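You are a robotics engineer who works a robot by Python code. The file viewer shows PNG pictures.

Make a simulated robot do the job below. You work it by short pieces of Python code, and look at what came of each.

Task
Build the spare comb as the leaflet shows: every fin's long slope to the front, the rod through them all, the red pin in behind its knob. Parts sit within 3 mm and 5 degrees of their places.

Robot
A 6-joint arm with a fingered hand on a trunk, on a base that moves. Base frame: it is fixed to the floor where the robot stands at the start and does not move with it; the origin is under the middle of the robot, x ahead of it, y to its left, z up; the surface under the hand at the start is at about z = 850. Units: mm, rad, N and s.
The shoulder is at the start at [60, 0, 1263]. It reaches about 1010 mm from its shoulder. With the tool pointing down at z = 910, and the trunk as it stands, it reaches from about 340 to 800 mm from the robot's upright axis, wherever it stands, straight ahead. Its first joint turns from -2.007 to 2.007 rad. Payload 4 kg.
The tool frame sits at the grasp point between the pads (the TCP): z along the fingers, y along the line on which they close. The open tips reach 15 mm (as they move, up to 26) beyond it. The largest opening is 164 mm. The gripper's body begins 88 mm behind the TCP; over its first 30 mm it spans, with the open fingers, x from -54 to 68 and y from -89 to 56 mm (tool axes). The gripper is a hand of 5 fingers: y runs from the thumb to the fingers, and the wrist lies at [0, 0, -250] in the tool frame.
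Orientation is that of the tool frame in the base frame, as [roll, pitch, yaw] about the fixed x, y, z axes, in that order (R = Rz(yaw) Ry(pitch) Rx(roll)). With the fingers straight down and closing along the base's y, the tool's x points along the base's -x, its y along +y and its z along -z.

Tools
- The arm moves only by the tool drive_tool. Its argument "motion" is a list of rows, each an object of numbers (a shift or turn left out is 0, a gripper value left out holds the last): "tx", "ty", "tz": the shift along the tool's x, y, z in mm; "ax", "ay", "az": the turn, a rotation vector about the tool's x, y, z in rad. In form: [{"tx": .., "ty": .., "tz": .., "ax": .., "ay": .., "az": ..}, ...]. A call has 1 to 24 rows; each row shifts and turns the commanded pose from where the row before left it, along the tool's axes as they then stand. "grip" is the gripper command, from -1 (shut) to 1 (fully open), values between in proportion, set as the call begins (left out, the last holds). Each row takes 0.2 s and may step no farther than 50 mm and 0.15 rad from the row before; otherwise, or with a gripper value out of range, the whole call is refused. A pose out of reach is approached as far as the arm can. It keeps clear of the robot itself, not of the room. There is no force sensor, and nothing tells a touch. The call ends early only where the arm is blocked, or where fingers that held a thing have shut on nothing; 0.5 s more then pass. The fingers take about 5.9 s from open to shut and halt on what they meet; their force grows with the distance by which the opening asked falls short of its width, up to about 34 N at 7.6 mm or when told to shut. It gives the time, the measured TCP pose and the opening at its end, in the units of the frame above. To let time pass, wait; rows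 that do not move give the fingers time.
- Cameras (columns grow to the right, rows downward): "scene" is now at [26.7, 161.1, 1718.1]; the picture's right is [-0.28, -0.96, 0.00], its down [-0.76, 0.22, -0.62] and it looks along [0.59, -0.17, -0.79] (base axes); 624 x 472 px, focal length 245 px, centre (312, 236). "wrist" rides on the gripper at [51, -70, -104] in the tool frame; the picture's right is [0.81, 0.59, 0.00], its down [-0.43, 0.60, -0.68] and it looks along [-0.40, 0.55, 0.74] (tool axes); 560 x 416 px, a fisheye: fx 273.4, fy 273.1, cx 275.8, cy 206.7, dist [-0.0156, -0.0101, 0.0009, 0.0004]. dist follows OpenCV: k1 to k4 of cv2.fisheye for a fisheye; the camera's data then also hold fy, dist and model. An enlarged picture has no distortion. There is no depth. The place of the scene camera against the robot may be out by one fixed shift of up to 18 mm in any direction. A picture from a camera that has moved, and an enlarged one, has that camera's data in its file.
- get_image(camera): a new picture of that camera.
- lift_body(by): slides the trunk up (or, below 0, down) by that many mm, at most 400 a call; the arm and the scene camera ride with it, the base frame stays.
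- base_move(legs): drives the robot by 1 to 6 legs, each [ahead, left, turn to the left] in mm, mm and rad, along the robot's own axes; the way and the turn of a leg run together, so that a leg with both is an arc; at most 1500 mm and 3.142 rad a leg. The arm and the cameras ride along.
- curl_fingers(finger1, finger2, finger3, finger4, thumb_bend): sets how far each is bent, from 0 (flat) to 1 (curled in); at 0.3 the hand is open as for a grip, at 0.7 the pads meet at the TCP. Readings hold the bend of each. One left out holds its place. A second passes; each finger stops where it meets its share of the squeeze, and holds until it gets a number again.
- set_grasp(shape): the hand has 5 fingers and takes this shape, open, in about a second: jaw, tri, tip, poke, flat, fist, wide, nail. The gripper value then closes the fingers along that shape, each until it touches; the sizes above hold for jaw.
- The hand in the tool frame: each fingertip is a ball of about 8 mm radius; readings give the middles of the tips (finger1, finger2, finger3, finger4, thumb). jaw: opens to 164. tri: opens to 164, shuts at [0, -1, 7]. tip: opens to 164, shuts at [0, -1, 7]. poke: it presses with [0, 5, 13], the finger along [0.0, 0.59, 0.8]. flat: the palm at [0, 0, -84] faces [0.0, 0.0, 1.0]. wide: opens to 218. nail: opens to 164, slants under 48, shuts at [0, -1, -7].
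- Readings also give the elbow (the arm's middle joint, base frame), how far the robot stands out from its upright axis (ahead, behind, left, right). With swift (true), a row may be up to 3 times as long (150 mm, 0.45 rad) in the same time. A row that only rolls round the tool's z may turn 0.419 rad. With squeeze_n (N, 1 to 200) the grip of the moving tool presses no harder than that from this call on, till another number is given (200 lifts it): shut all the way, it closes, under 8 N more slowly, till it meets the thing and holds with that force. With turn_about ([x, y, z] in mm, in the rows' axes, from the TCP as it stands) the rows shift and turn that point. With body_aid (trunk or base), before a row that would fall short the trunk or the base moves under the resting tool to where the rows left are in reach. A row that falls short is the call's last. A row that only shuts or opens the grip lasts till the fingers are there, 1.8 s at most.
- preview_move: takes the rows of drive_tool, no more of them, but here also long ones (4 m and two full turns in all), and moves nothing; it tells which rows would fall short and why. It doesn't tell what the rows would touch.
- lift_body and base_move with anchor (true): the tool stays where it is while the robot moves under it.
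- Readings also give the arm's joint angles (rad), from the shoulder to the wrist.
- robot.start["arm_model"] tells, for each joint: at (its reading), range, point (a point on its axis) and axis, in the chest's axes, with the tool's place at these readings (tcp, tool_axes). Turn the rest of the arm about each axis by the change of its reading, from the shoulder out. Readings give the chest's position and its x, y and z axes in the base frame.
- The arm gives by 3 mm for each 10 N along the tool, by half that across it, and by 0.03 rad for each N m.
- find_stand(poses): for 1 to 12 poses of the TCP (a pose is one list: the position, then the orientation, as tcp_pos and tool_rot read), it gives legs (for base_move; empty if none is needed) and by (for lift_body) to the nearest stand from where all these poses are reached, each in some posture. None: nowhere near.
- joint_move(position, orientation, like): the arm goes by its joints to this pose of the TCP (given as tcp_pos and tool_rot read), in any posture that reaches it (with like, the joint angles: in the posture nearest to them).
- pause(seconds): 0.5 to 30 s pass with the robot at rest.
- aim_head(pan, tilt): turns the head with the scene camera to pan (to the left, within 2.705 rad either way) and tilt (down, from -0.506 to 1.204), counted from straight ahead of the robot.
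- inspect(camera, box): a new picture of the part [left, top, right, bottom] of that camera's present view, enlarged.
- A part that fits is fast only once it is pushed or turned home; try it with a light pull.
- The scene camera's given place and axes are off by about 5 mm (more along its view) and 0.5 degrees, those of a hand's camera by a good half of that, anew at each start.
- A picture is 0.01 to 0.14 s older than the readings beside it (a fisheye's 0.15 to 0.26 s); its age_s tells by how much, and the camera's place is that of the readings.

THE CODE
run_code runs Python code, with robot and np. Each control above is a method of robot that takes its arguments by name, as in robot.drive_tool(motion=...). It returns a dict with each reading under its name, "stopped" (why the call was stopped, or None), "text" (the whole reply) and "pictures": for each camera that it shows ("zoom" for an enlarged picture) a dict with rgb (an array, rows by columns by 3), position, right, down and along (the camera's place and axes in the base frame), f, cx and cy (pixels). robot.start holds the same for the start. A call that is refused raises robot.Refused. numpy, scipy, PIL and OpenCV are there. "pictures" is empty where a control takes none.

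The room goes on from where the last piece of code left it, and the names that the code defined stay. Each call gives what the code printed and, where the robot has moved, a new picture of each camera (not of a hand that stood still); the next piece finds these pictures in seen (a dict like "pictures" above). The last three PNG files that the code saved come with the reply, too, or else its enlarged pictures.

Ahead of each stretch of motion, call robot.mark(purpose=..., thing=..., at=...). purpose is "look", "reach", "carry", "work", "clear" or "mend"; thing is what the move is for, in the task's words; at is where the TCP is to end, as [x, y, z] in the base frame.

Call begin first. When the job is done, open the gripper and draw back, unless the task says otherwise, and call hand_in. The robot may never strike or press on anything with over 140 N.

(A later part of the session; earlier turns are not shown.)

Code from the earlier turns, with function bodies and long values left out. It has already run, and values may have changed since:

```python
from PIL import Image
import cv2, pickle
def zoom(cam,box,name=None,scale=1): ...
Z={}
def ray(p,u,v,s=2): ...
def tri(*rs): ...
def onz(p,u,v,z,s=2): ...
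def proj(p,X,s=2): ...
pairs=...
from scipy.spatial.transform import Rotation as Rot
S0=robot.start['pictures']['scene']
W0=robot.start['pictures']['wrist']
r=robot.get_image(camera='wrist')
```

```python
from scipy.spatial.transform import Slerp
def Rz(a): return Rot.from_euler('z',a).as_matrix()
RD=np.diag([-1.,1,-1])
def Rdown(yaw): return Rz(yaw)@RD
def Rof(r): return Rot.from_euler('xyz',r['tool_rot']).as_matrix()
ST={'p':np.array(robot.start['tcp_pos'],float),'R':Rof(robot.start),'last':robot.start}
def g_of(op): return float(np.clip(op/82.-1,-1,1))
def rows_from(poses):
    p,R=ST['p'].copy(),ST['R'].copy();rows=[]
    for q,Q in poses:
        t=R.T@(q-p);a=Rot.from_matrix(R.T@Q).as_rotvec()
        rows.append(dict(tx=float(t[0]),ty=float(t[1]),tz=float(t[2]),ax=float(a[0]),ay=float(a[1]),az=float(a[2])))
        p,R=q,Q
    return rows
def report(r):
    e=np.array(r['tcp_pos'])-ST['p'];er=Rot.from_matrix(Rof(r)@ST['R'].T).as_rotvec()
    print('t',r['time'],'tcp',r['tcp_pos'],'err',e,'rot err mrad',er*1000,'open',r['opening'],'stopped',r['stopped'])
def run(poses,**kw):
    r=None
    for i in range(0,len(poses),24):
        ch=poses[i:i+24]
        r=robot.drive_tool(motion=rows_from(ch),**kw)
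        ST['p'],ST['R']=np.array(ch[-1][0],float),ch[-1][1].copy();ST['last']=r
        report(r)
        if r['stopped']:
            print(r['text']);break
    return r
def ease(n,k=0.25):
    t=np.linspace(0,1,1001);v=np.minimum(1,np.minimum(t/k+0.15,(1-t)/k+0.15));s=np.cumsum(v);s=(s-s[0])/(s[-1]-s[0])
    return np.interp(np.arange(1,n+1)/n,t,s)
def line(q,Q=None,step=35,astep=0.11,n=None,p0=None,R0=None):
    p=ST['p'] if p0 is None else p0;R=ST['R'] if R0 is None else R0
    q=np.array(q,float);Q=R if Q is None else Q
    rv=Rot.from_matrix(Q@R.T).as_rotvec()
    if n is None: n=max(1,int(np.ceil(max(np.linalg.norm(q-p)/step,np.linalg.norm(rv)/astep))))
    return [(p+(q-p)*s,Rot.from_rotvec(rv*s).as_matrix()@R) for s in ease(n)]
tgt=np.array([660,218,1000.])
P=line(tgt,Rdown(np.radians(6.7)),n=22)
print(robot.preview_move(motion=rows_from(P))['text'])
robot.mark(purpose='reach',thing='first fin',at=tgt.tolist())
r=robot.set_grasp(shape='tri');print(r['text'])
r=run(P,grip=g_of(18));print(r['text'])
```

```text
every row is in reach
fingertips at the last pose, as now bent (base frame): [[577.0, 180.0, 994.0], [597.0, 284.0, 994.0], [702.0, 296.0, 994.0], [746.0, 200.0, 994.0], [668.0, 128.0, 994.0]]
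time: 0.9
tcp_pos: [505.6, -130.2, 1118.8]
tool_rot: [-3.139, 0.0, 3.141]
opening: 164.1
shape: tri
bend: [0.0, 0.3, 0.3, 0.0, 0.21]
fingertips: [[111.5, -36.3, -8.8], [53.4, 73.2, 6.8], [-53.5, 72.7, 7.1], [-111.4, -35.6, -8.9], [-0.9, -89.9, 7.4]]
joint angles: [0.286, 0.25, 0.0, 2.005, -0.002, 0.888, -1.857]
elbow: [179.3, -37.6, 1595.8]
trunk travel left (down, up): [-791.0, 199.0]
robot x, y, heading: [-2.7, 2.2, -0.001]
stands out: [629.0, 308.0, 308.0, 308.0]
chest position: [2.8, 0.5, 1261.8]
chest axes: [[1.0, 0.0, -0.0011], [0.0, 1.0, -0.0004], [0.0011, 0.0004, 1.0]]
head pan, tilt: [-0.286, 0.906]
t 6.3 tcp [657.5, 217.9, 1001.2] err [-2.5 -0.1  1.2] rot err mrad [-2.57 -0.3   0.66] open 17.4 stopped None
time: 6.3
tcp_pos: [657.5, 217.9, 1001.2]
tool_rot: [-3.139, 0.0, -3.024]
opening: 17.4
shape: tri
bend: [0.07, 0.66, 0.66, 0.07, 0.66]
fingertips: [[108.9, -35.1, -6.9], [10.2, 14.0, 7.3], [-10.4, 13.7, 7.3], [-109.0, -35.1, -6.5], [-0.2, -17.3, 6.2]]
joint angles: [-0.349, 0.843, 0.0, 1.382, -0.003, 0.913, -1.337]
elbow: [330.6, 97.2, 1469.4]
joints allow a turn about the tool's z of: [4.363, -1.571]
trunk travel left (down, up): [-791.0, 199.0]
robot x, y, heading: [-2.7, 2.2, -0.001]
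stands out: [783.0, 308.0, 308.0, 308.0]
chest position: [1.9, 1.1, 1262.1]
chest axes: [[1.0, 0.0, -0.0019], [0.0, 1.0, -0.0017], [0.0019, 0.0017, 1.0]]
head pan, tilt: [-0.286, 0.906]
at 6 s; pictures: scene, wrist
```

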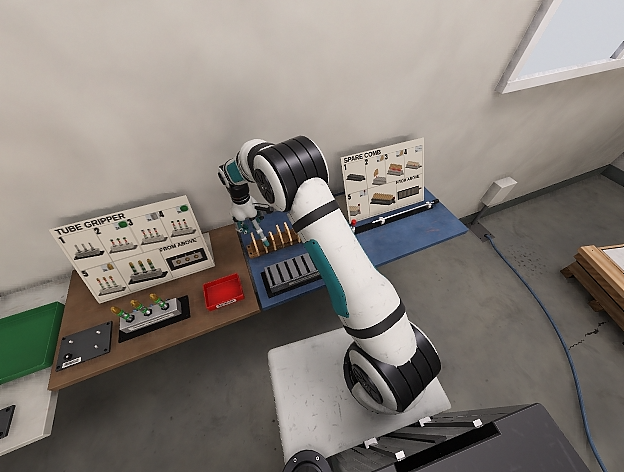

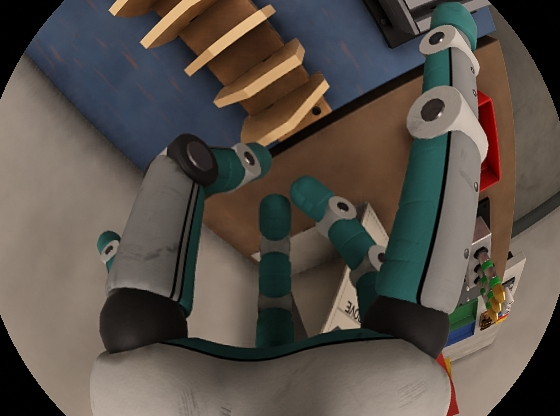

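```python
R1=ST['last']
Z['leaf']=zoom('scene',[332,134,432,222],'a.png',2)
Z['rod1']=zoom('scene',[345,185,445,245],'b.png',2)
Z['s1hand']=zoom('scene',[215,190,295,265],'c.png',2)
```

```text
at 6 s; pictures: a.png, b.png, c.png
```

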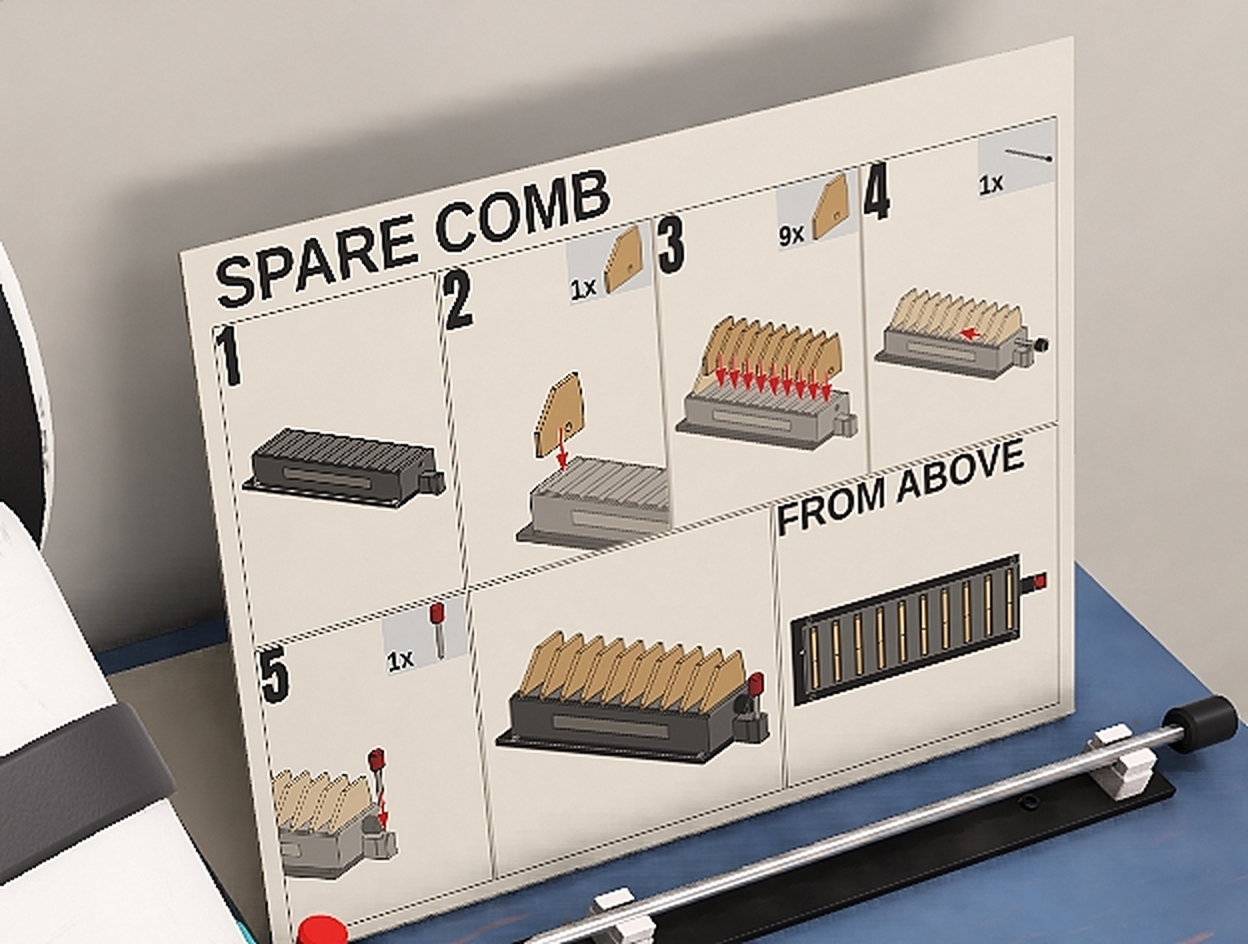

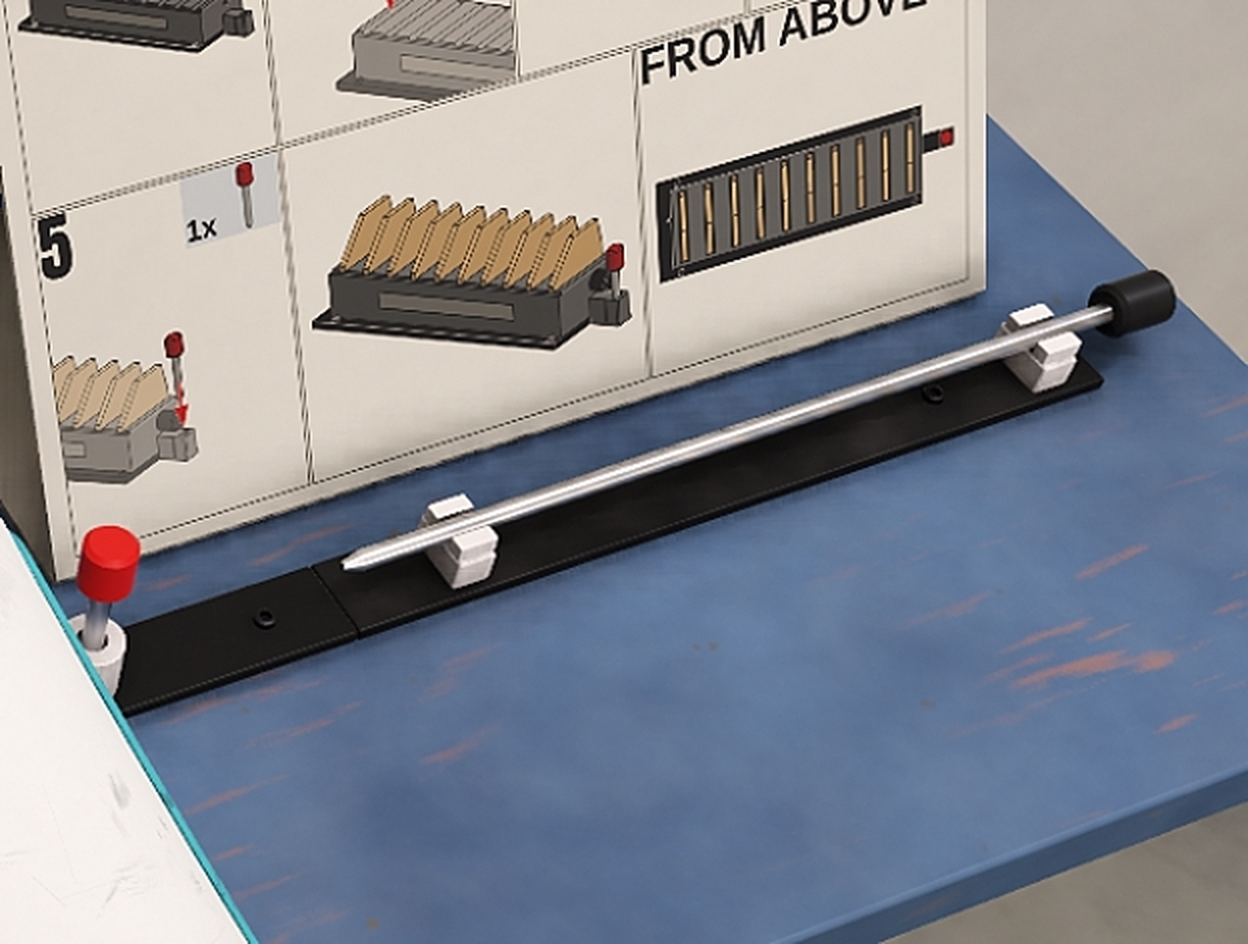

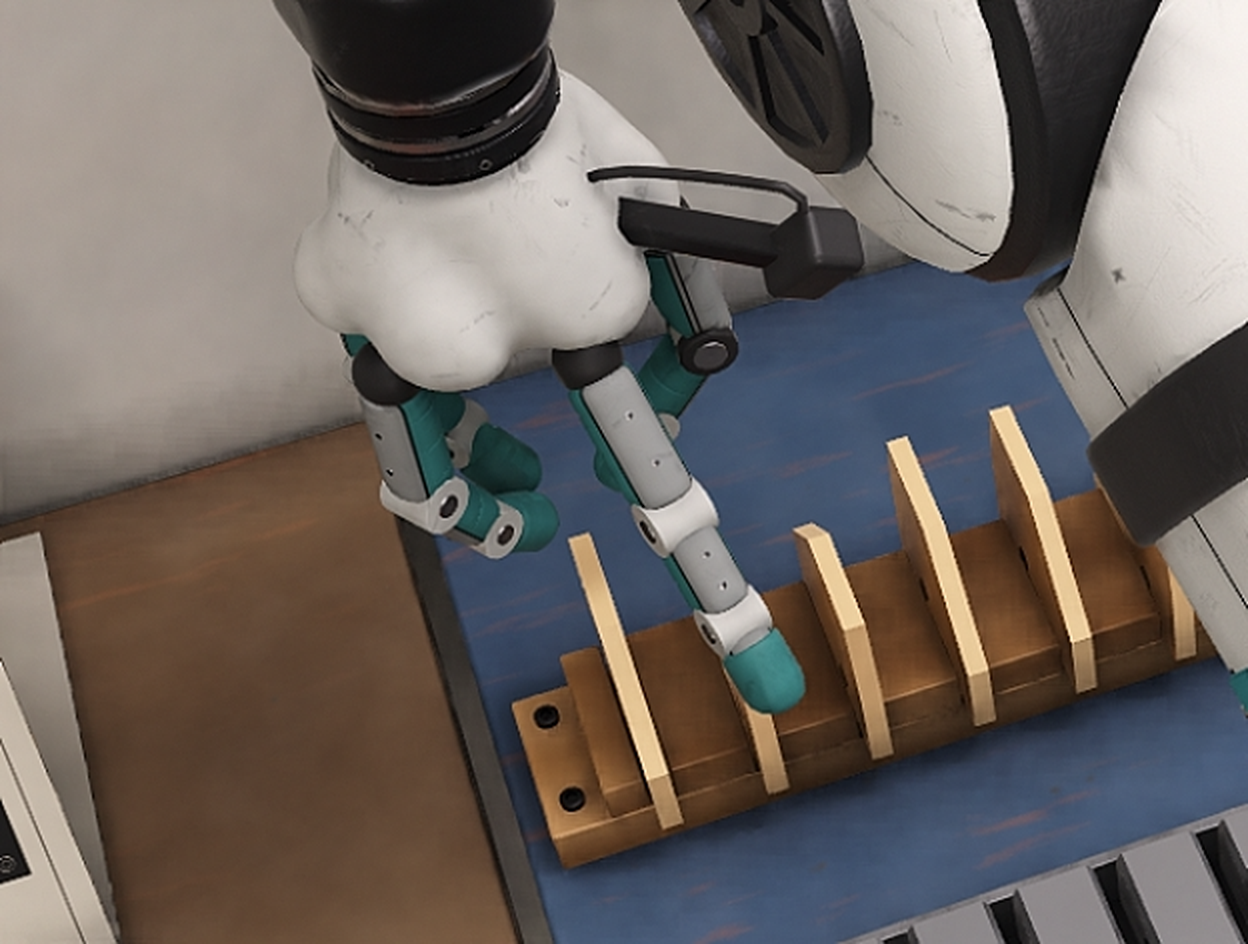

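```python
Z['w1a']=zoom('wrist',[180,0,340,160],'a.png',2)
Z['w1b']=zoom('wrist',[170,110,400,340],'b.png',2)
Z['w1c']=zoom('wrist',[350,0,450,80],'c.png',2)
Z['w1d']=zoom('wrist',[95,0,240,100])
```

```text
at 6 s; pictures: a.png, b.png, c.png
```

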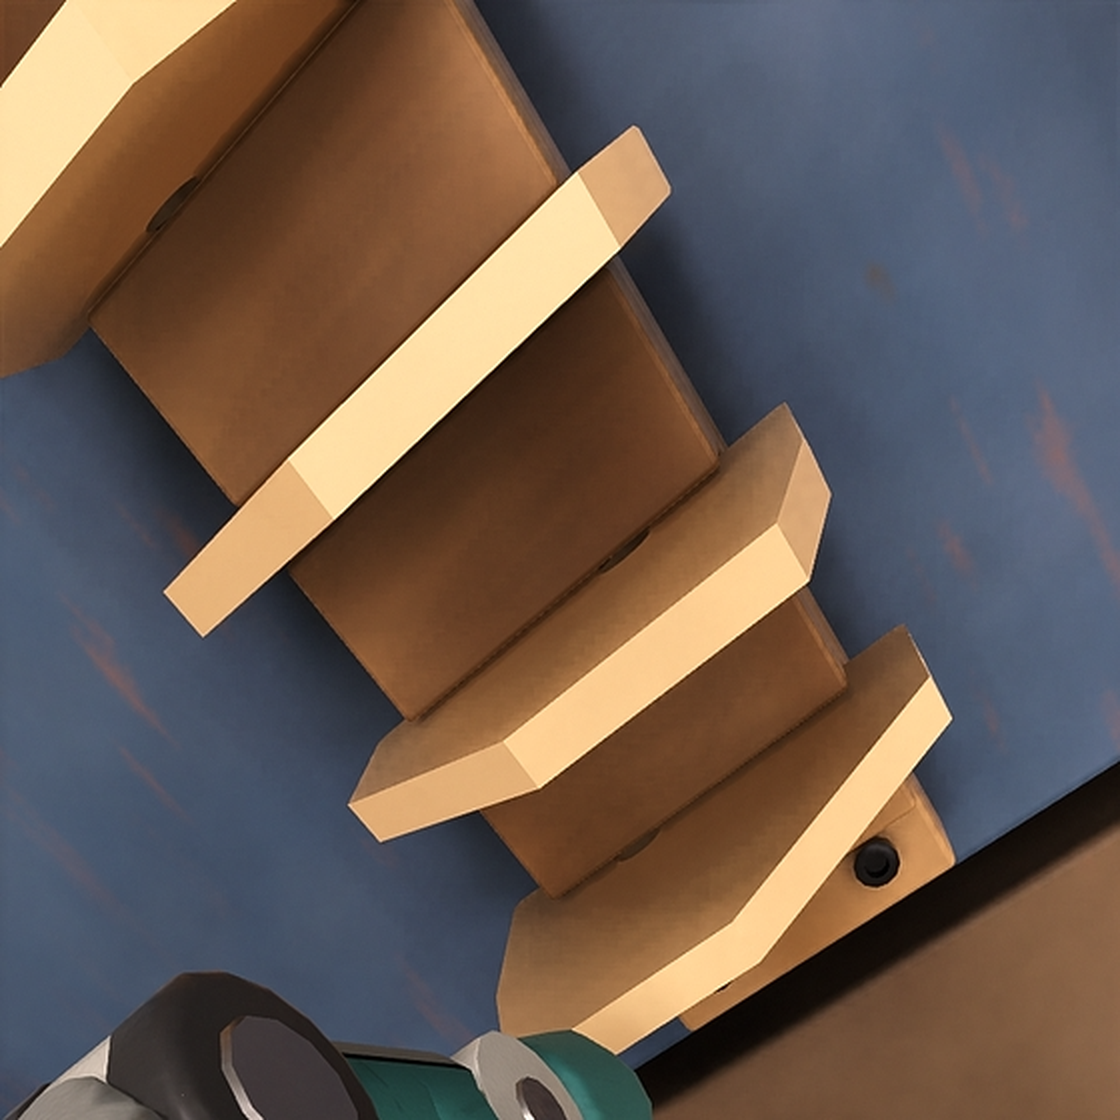

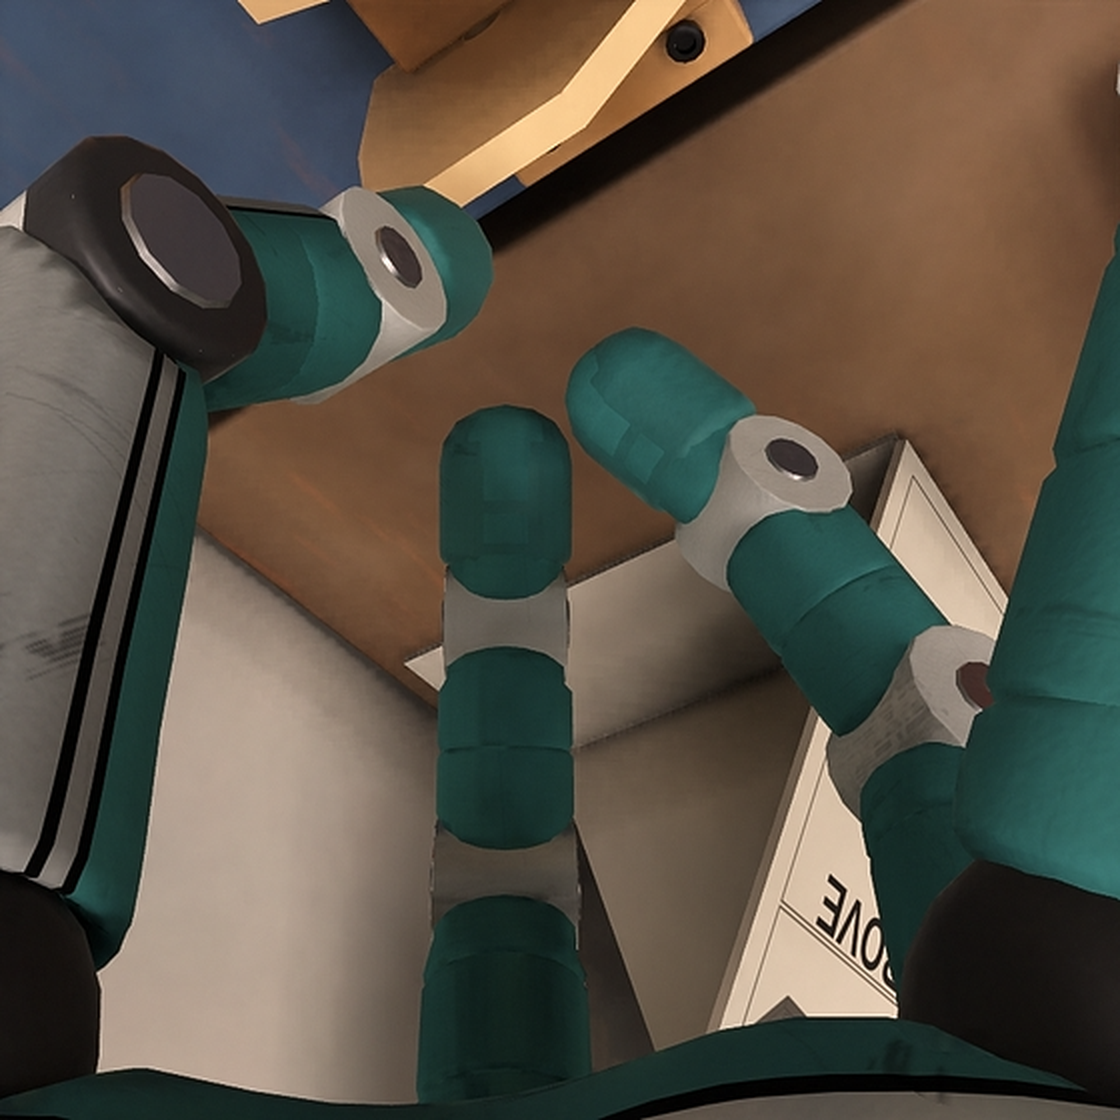

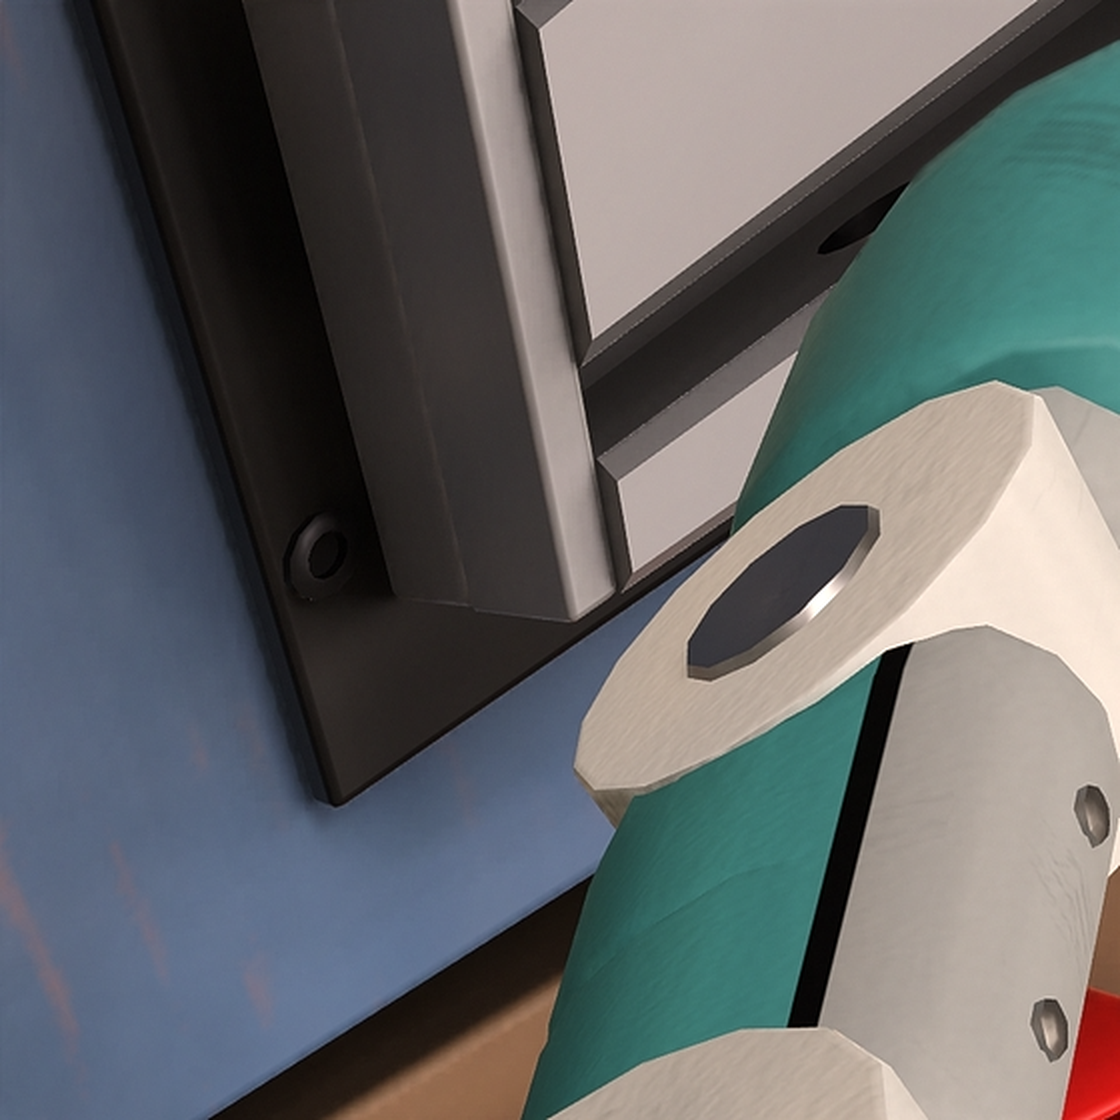

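```python
from scipy.optimize import least_squares
# stations: each picture belongs to a camera and a station
VIEW={}
for k in ['a','b','d','e','g','h']: VIEW[k]=('scene',0)
for k in ['c','f','i','w0a','w0b','w0c','w0d']: VIEW[k]=('wrist',0)
for k in ['leaf','rod1','s1hand']: VIEW[k]=('scene',1)
for k in ['w1a','w1b','w1c','w1d']: VIEW[k]=('wrist',1)
print(Z['s1hand']['position'],Z['s1hand']['along'].tolist(),Z['a']['along'].tolist())
REV={2,3,6,9}
obs=[]
def addfin(v,k,s):
    for t in s.split(';'):
        n,x,y=t.split();obs.append((v,('fin',k,n[:2],n[2]),float(x),float(y)))
def addslot(v,k,s):
    for t in s.split(';'):
        n,x,y=t.split();obs.append((v,('slot',k,n[0],n[1]),float(x),float(y)))
addfin('w1a',3,'T1R 579 171;T1L 621 248;T0R 289 459;T0L 333 518;S0R 163 592;S0L 204 638;S1R 636 125;S1L 671 192')
addfin('w1a',2,'T1R 777 524;T1L 809 581;T0R 503 741;T0L 539 789;S0R 348 804;S0L 381 843;S1R 803 442;S1L 831 494;B1R 785 402')
addfin('w1a',1,'S0R 930 677;S0L 953 718;T0R 733 923;T0L 761 963;B0R 904 625;S1R 496 997;B1R 513 908')
addfin('w0c',6,'T1R 216 297;T1L 249 323;T0R 8 430;T0L 43 456')
addfin('w0c',5,'S0R 414 230;S0L 444 256;T0R 233 521;T0L 266 546;T1R 40 637;T1L 73 660;B0R 407 100;B0L 438 127')
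addfin('w0c',4,'S0R 565 352;S0L 592 375;T0R 396 635;T0L 425 657;T1R 204 742;T1L 234 763;B0R 553 222;B0L 581 247')
addfin('w0c',3,'T1R 700 661;T1L 725 682;T0R 498 768;T0L 526 787;B1R 689 336;S1R 709 492')
addfin('w0c',2,'T1R 837 764;T1L 860 783;T0R 637 864;T0L 662 881;B1R 815 441')
addfin('w0c',1,'S0R 959 671;S0L 980 687;T0R 815 931;T0L 839 947;T1R 627 1017;T1L 652 1033')
addfin('c',10,'T1R 130 490;T1L 151 505;T0R 213 412;T0L 235 428;S0R 327 255;S0L 349 271;B0R 347 204;B0L 369 221')
addfin('b',10,'T1R 802 127;T1L 772 135;T0R 888 265;T0L 857 273;S0R 953 516;S0L 922 524;B0R 947 608;B0L 916 617')
addfin('c',9,'T1R 398 431;T1L 418 446;T0R 307 509;T0L 326 523;B1R 446 286;S0R 261 493')
addfin('b',9,'T1R 780 428;T1L 748 436;T0R 696 283;T0L 665 291;B1R 782 662;S0L 591 289')
addfin('c',8,'T1R 344 629;T1L 362 642;T0R 431 564;T0L 449 578;S0R 529 418;S0L 547 432;B0R 537 363')
addfin('b',8,'T1R 466 229;T1L 432 238;T0R 545 369;T0L 511 378;S0R 615 626;S0L 581 635;B0R 615 716;B0L 582 725')
addfin('c',7,'T1R 438 690;T1L 455 702;T0R 524 630;T0L 541 643;S0R 616 490;S0L 633 503;B0R 619 432')
addfin('b',7,'T1R 294 282;T1L 260 291;T0R 369 425;T0L 335 434;S0R 441 683;S0L 407 692;B0R 443 773;B0L 411 782')
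addfin('b',6,'T1R 246 600;T1L 213 609;T0R 169 443;T0L 136 452;S0L 88 444;B1R 270 830;B1L 237 839')
addfin('a',5,'T1L 931 64;T1R 965 54;S0L 1076 475;S0R 1112 465;B0L 1086 563;B0R 1120 554')
addfin('a',4,'T1L 749 121;T1R 783 110;S0L 893 533;S0R 929 523;B0L 908 622;B0R 942 612')
addfin('a',3,'T1L 674 453;T1R 708 443;T0L 607 291;T0R 642 280;S0L 583 273;B1L 726 682;B1R 761 672')
addfin('a',2,'T1L 479 515;T1R 514 505;T0L 419 352;T0R 454 341;S0L 402 328;B1L 541 742;B1R 576 733')
addfin('a',1,'T1L 186 290;T1R 222 280;S0L 327 717;S0R 362 707;B0L 354 803;B0R 388 794')
addslot('w0a',10,'RB 301 738;RF 739 303;LB 358 793;LF 796 378')
addslot('w0a',9,'RB 466 903;RF 898 517;LB 518 955;LF 947 583')
addslot('w0a',8,'RB 615 1052;RF 1040 707;LB 663 1099;LF 1083 764')
addslot('w1c',1,'RB 593 338;LB 617 477');addslot('w1c',2,'LB 539 29')
addslot('w0b',1,'RB 631 993;LB 660 1023');addslot('w0b',2,'RB 540 903;LB 571 934');addslot('w0b',3,'RB 443 805;LB 476 839;RF 864 564;LF 895 605')
addslot('w0b',4,'RB 339 701;LB 375 737;RF 770 439;LF 803 483');addslot('w0b',5,'RB 226 587;RF 667 301;LB 263 628;LF 702 348');addslot('w0b',6,'RB 103 461;RF 552 150;LB 145 511;LF 589 201')
addslot('d',1,'LB 233 263;RB 295 243;LF 361 639;RF 425 616');addslot('d',2,'LB 410 203;RB 471 183;LF 551 573;RF 611 551');addslot('d',3,'LB 586 144;RB 645 123;LF 732 507;RF 791 485')
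addslot('e',10,'LB 761 167;RB 813 146;LF 951 489;RF 1004 469');addslot('e',9,'LB 606 221;LF 789 547;RF 843 528')
PR={} # name:(value, prior sigma)
def par(n,v,s): PR[n]=[np.atleast_1d(np.array(v,float)),np.atleast_1d(np.array(v,float)),np.atleast_1d(np.array(s,float))*np.ones(np.size(v))]
par('wrist',np.zeros(6),[3,3,3,.005,.005,.005]);par('scene',np.zeros(6),[12,12,12,.009,.009,.009])
par('shape',[84,6.5,27,27,62,-5,36],[10]*7) # W,t,hs0,hs1,H,u0,u1
par('comb',[485,188,905,np.radians(6.7),34,82,12],[50,50,50,.1,5,10,5])
par('rackz',[872],[30])
for k in range(1,11): par('fin%d'%k,[652+4.2*(k-1),216-35.6*(k-1),np.radians(6.7),0],[50,50,.1,.05])
def stat(c,s):
    n='st_%s%s'%(c,s)
    if n not in PR: par(n,np.zeros(6),[.25,.25,.25,.0007,.0007,.0007])
    return n
for v in VIEW: stat(*VIEW[v])
def vals(): return {n:PR[n][0] for n in PR}
def camc(p,c,V,s=None):
    A=np.stack([p['right'],p['down'],p['along']],1);U,_,Vt=np.linalg.svd(A);A=U@Vt
    d=V[c]+(V['st_%s%s'%(c,s)] if s is not None and 'st_%s%s'%(c,s) in V else 0)
    B=A@Rot.from_rotvec(d[3:]).as_matrix()
    q=dict(p);q.update(position=np.array(p['position'])+A@d[:3],right=B[:,0],down=B[:,1],along=B[:,2]);return q
def cam(v,V=None):
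    V=V or vals();return camc(Z[v],VIEW[v][0],V,VIEW[v][1])
def finloc(V):
    W,t,h0,h1,H,u0,u1=V['shape']
    return {'B0':(-W/2,0),'S0':(-W/2,h0),'T0':(u0,H),'T1':(u1,H),'S1':(W/2,h1),'B1':(W/2,0)},t
def point(key,V):
    if key[0]=='fin':
        _,k,n,s=key;L,t=finloc(V);u,h=L[n];x,y,yaw,lean=V['fin%d'%k]
        if k in REV:u=-u
        w=(t/2 if s=='L' else -t/2)+lean*h
        return np.array([x,y,V['rackz'][0]])+Rz(yaw)@np.array([u,w,h])
    if key[0]=='slot':
        _,k,s,e=key;x,y,z,yaw,pt,L,w=V['comb']
        return np.array([x,y,z])+Rz(yaw)@np.array([L/2*(1 if e=='B' else -1),-(k-1)*pt+w/2*(1 if s=='L' else -1),0])
    if key[0]=='pt': return V[key[1]]
EXTRA=[]
def solve(names=None,verbose=True):
    names=names or list(PR);x0=np.concatenate([PR[n][0] for n in names]);sc=np.concatenate([PR[n][2] for n in names])
    def un(x):
        V=vals();i=0
        for n in names: m=len(PR[n][0]);V[n]=x[i:i+m];i+=m
        return V
    def res(x):
        V=un(x);C={v:cam(v,V) for v in {o[0] for o in obs}};PT={k:point(k,V) for k in {o[1] for o in obs}}
        r=[(proj(C[v],PT[k])-[a,b])/1.2 for v,k,a,b in obs]
        r+=[f(V) for f in EXTRA]
        r+=[(V[n]-PR[n][1])/PR[n][2] for n in names]
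        return np.concatenate(r)
    s=least_squares(res,x0,x_scale=np.minimum(sc,1),loss='soft_l1',f_scale=2,max_nfev=30)
    V=un(s.x);sd=np.sqrt(np.diag(np.linalg.inv(s.jac.T@s.jac)));i=0
    for n in names:
        m=len(V[n]);PR[n][0]=V[n].copy()
        if verbose: print(n,np.round(V[n],4).tolist(),'+-',np.round(sd[i:i+m],4).tolist())
        i+=m
    rr=s.fun[:2*len(obs)].reshape(-1,2)*1.2
    print('rms',np.sqrt((rr**2).mean()))
    for o,e in zip(obs,rr):
        if np.abs(e).max()>4: print(o,e)
def Rz(a):
    c,s=np.cos(a),np.sin(a);return np.array([[c,-s,0],[s,c,0],[0,0,1.]])
solve()
```

```text
[  28.1  163.3 1717.8] [0.5897, -0.1755, -0.7883] [0.5903, -0.1745, -0.7881]
wrist [-3.4642, 0.4399, 0.2766, 0.0018, 0.0035, 0.0026] +- [3.4675, 2.8735, 2.8764, 0.001, 0.0012, 0.0014]
scene [5.9533, 6.21, -4.2015, -0.0025, -0.0013, -0.0035] +- [2.7535, 3.4013, 2.9837, 0.0015, 0.0015, 0.0013]
shape [82.0341, 6.8563, 28.5015, 34.3012, 64.4742, -5.0769, 34.865] +- [0.1704, 0.0403, 0.1194, 0.2395, 0.1468, 0.0549, 0.0829]
comb [486.6365, 179.9404, 904.3433, 0.1099, 34.1039, 81.7497, 11.496] +- [3.2242, 2.9484, 2.9598, 0.0015, 0.0573, 0.1473, 0.0683]
rackz [869.364] +- [2.9739]
fin1 [653.5954, 216.1759, 0.1061, 0.0047] +- [3.3574, 3.0686, 0.0024, 0.0027]
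fin2 [657.3836, 180.5113, 0.1074, 0.0027] +- [3.3663, 3.0767, 0.0022, 0.002]
fin3 [661.228, 144.7684, 0.1094, 0.0019] +- [3.3762, 3.0875, 0.002, 0.0021]
fin4 [665.4464, 109.35, 0.1114, -0.0027] +- [3.3874, 3.1052, 0.0039, 0.0046]
fin5 [669.431, 73.6084, 0.1074, -0.001] +- [3.3988, 3.1185, 0.0039, 0.0047]
fin6 [673.2718, 37.8167, 0.105, 0.0011] +- [3.4114, 3.1312, 0.0034, 0.0032]
fin7 [677.4384, 2.1383, 0.1058, 0.0026] +- [3.4248, 3.1522, 0.0045, 0.0052]
fin8 [681.4642, -33.7616, 0.1055, 0.0065] +- [3.4388, 3.169, 0.0046, 0.0052]
fin9 [685.0207, -69.4546, 0.1085, 0.0053] +- [3.4543, 3.1819, 0.0033, 0.0037]
fin10 [689.2148, -105.0065, 0.1085, 0.0018] +- [3.4687, 3.2042, 0.0046, 0.005]
st_scene0 [0.0025, 0.0026, -0.0018, -0.0, -0.0, -0.0] +- [0.25, 0.25, 0.25, 0.0007, 0.0007, 0.0007]
st_wrist0 [-0.018, -0.8668, 0.3016, -0.0004, -0.0001, -0.0004] +- [0.2478, 0.5539, 0.3106, 0.0007, 0.0006, 0.0006]
st_scene1 [-0.0, -0.0, 0.0, -0.0, 0.0, 0.0] +- [0.25, 0.25, 0.25, 0.0007, 0.0007, 0.0007]
st_wrist1 [-0.0029, 0.8921, -0.2986, 0.0004, 0.0002, 0.0005] +- [0.2475, 0.5585, 0.3097, 0.0007, 0.0007, 0.0007]
rms 1.2562545039020598
('a', ('fin', 3, 'T0', 'R'), 642.0, 280.0) [4.22 0.86]
('w0b', ('slot', 1, 'L', 'B'), 660.0, 1023.0) [-4.13 -0.06]
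('w0b', ('slot', 6, 'L', 'B'), 145.0, 511.0) [-1.92 -4.7 ]
('e', ('slot', 9, 'L', 'B'), 606.0, 221.0) [-4.11 -2.13]
at 6 s; pictures: none, as the robot has not moved
```

```python
def up(p,s=2): return np.array(Image.fromarray(p['rgb']).resize((p['rgb'].shape[1]*s,p['rgb'].shape[0]*s),Image.LANCZOS))
def circ(im,c,X,r,col):
    u=proj(c,X);d=X-c['position'];D=np.linalg.norm(d);d/=D
    e1=np.cross(d,[0.3,0.1,1]);e1/=np.linalg.norm(e1);e2=np.cross(d,e1)
    pts=proj(c,[X+r*(np.cos(t)*e1+np.sin(t)*e2) for t in np.linspace(0,2*np.pi,40)])
    cv2.polylines(im,[np.round((pts-.5)*16).astype(np.int32)],True,col,1,cv2.LINE_AA,4)
def tipsW(r): return np.array(r['tcp_pos'])+np.array(r['fingertips'])@Rof(r).T
Z['w1e']=zoom('wrist',[225,125,345,245]);VIEW['w1e']=('wrist',1)
im=up(Z['w1e'])
for X in tipsW(R1)[[1,2,4]]:
    circ(im,Z['w1e'],X,8.5,(255,255,0));circ(im,cam('w1e'),X,8.5,(255,0,0))
Image.fromarray(im).save('a.png')
im=up(Z['s1hand'])
for X in tipsW(R1): circ(im,cam('s1hand'),X,8.5,(255,0,0))
Image.fromarray(im).save('b.png')
im=up(Z['h'])
for X in tipsW(robot.start): circ(im,cam('h'),X,8.5,(255,0,0))
Image.fromarray(im).save('c.png')
for r,v in [(robot.start,'c'),(R1,'w1e')]:
    print(Rof(r).T@(Z[v]['position']-r['tcp_pos']),(Rof(r).T@Z[v]['along']).round(4).tolist())
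```

```text
[  50.46  -70.09 -104.86] [-0.3963, 0.5485, 0.7362]
[  50.97  -71.17 -102.22] [-0.3991, 0.5463, 0.7363]
at 6 s; pictures: a.png, b.png, c.png
```

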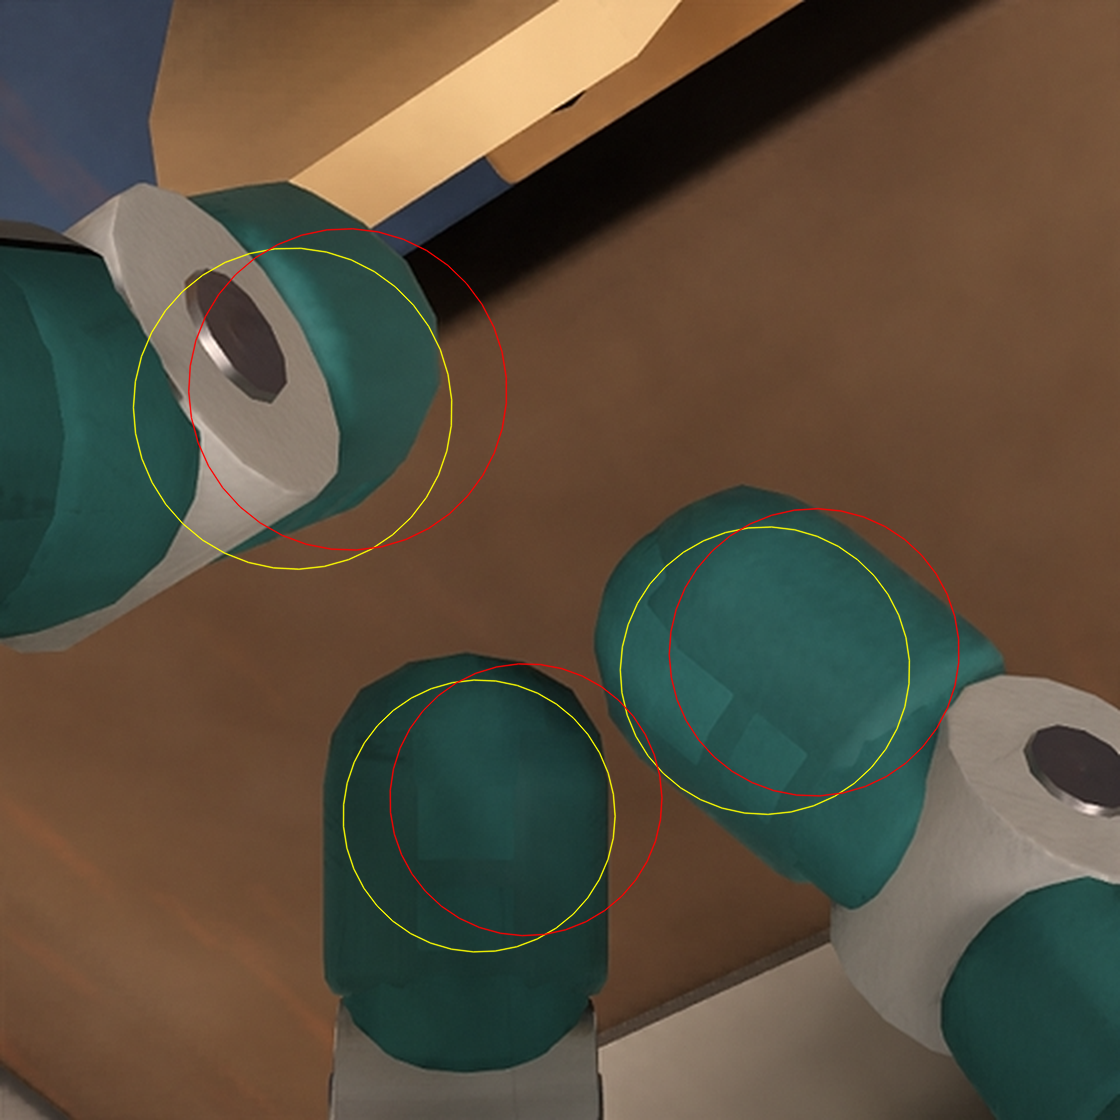

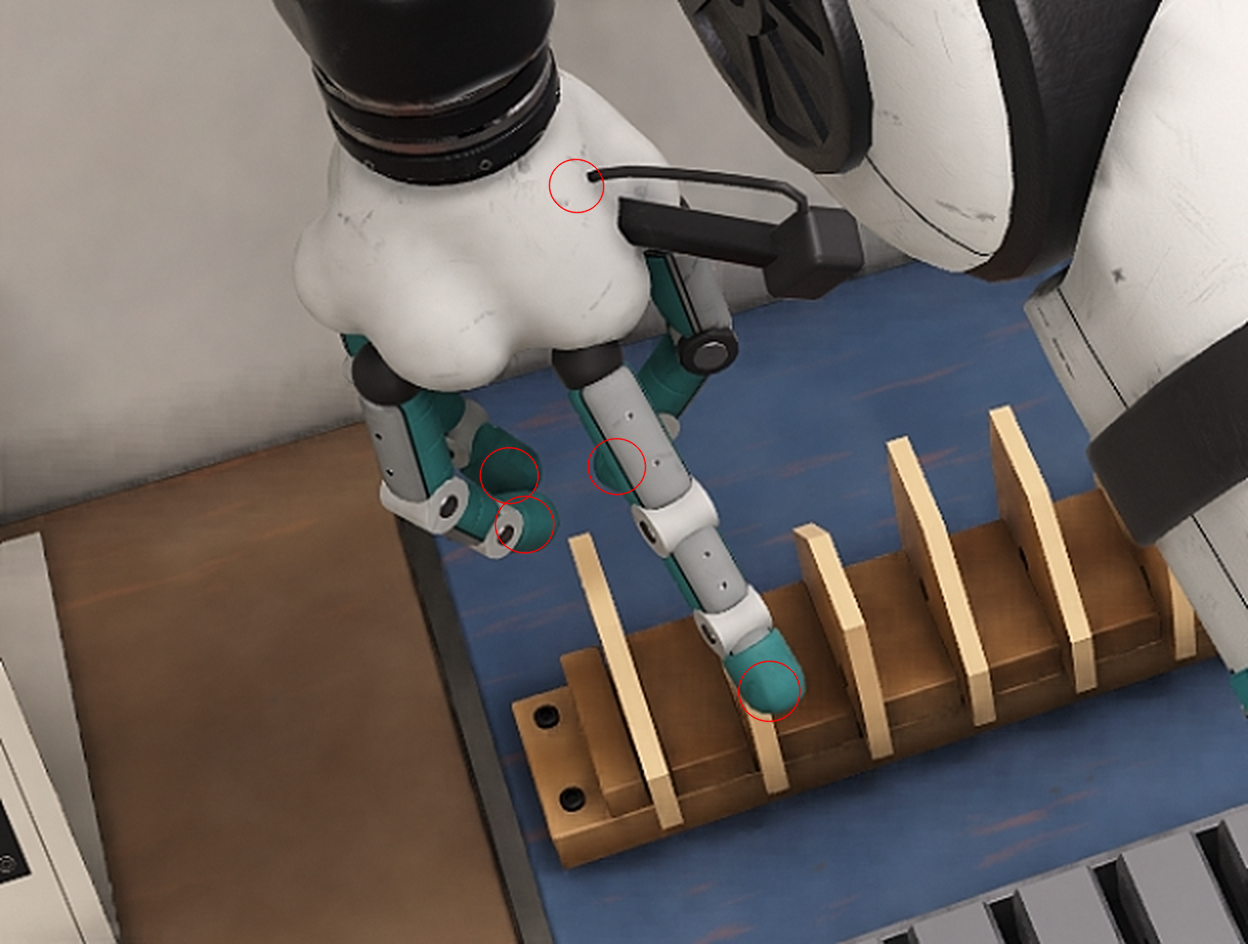

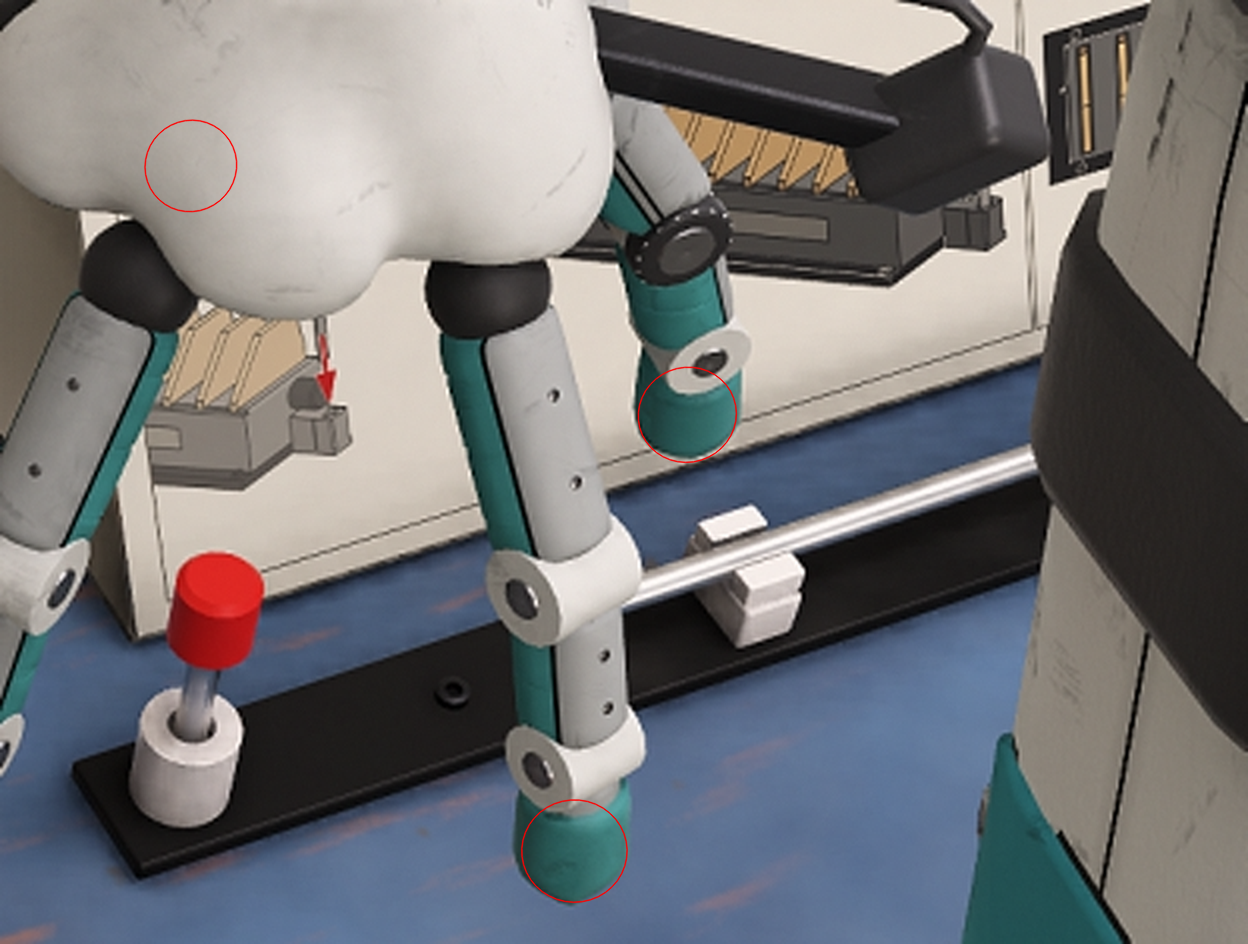

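```python
r=robot.get_image(camera='wrist');print(r.keys(),r['pictures']['wrist']['position'],seen['wrist']['position'],R1['pictures'].keys())
if 'wrist' in R1['pictures']: print(R1['pictures']['wrist']['position'])
r=robot.pause(seconds=0.5);print(r['text'])
R1b=r
p=robot.get_image(camera='wrist')['pictures']['wrist']
print(p['position'],Rof(r).T@(p['position']-r['tcp_pos']),(Rof(r).T@p['along']).round(4).tolist())
```

```text
dict_keys(['stopped', 'text', 'taken', 'pictures']) [ 615.2  141.5 1103.6] [ 615.2  141.5 1103.6] dict_keys([])
time: 6.9
tcp_pos: [657.5, 217.8, 1001.1]
tool_rot: [-3.139, 0.0, -3.024]
opening: 17.4
shape: tri
bend: [0.07, 0.66, 0.66, 0.07, 0.66]
fingertips: [[108.9, -35.1, -6.9], [10.2, 14.0, 7.3], [-10.4, 13.7, 7.3], [-109.0, -35.1, -6.5], [-0.2, -17.3, 6.2]]
joint angles: [-0.349, 0.843, 0.0, 1.382, -0.003, 0.915, -1.337]
elbow: [330.6, 97.2, 1469.4]
trunk travel left (down, up): [-791.0, 199.0]
robot x, y, heading: [-2.7, 2.2, -0.001]
stands out: [783.0, 308.0, 308.0, 308.0]
chest position: [2.0, 1.1, 1262.1]
chest axes: [[1.0, 0.0, -0.002], [0.0, 1.0, -0.0017], [0.002, 0.0017, 1.0]]
head pan, tilt: [-0.286, 0.906]
[ 615.3  141.4 1103.5] [  50.87  -71.19 -102.22] [-0.3988, 0.5463, 0.7366]
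at 7 s; pictures: scene, wrist
```

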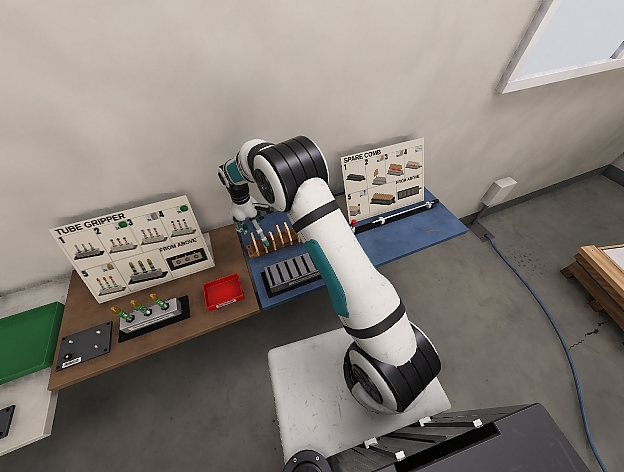

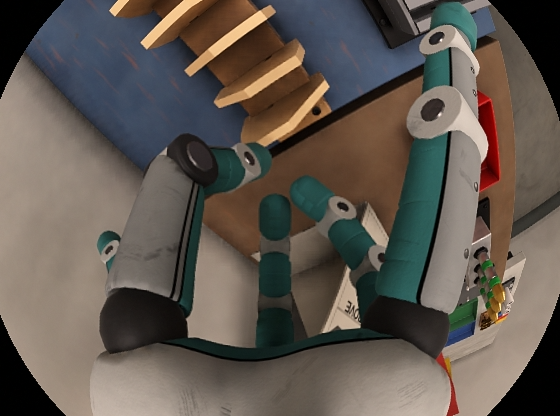

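```python
def orth(A):
    U,_,Vt=np.linalg.svd(A);return U@Vt
def camA(p): return orth(np.stack([p['right'],p['down'],p['along']],1))
HE_R=orth(Rof(robot.start).T@camA(Z['c'])+Rof(R1).T@camA(Z['w1e']));HE_t=np.array([50.9,-70.2,-104.])
print(HE_R.round(4).tolist())
def withpose(p,t,A):
    q=dict(p);q.update(position=np.array(t,float),right=A[:,0],down=A[:,1],along=A[:,2]);return q
def toolcam(p): return withpose(p,HE_t,HE_R)
def onplane(p,u,v,n,c,s=2):
    o,d=ray(p,u,v,s);n=np.array(n,float);return o+d*(c-n@o)/(n@d)
print('thumb distal',onplane(toolcam(Z['w1e']),236,335,[1,0,0],9.3),'mid',onplane(toolcam(Z['w1b']),180,240,[1,0,0],11))
n2=[.809,-.588,0];d2=np.array([.588,.809,0])
for nm,uv in [('distal',(792,460)),('mid',(985,682))]:
    X=onplane(toolcam(Z['w1b']),*uv,n2,9.3);print('f2',nm,X@d2,X[2])
# from the scene camera
Rt=Rof(R1);pt_=np.array(R1['tcp_pos'])
c=cam('s1hand');ct=withpose(c,Rt.T@(c['position']-pt_),Rt.T@camA(c))
for nm,uv,w,wuv in [('f2 distal',(505,533),'w1b',(792,460)),('f2 mid',(449,506),'w1b',(985,682)),('th mid',(710,355),'w1b',(180,240))]:
    X,e=tri(ray(ct,*uv),ray(toolcam(Z[w]),*wuv));print(nm,X,X@d2,X@n2,e[0])
for uv in [(596,640),(607,585),(660,522),(742,486),(830,520),(1000,660),(612,715),(700,815),(800,882)]:
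    X=onplane(toolcam(Z['w1e']),*uv,n2,0);print(uv,round(X@d2,1),round(X[2],1))
```

```text
[[0.8092, -0.4325, -0.3977], [0.5876, 0.5959, 0.5474], [0.0002, -0.6767, 0.7363]]
thumb distal [  9.3  -30.15 -14.64] mid [ 11.   -51.22 -41.06]
f2 distal 31.09376117136304 -9.215518382689808
f2 mid 46.84150760425502 -36.51639842413796
f2 distal [25.6  19.99 -9.1 ] 31.22742556185955 8.951765669341704 [ 0.1 -0.1  0.1]
f2 mid [ 34.76  31.99 -37.27] 46.3197111235022 9.30716974532833 [ 0.4 -0.2  0.4]
th mid [ 11.1  -51.25 -41.33] -34.934565353152436 39.11891763762623 [ 0. -0.  0.]
(596, 640) 7.5 3.7
(607, 585) 8.4 9.2
(660, 522) 12.2 17.0
(742, 486) 18.3 23.3
(830, 520) 24.3 22.2
(1000, 660) 34.6 11.9
(612, 715) 8.2 -2.6
(700, 815) 13.0 -9.1
(800, 882) 18.5 -12.5
at 7 s; pictures: none, as the robot has not moved
```

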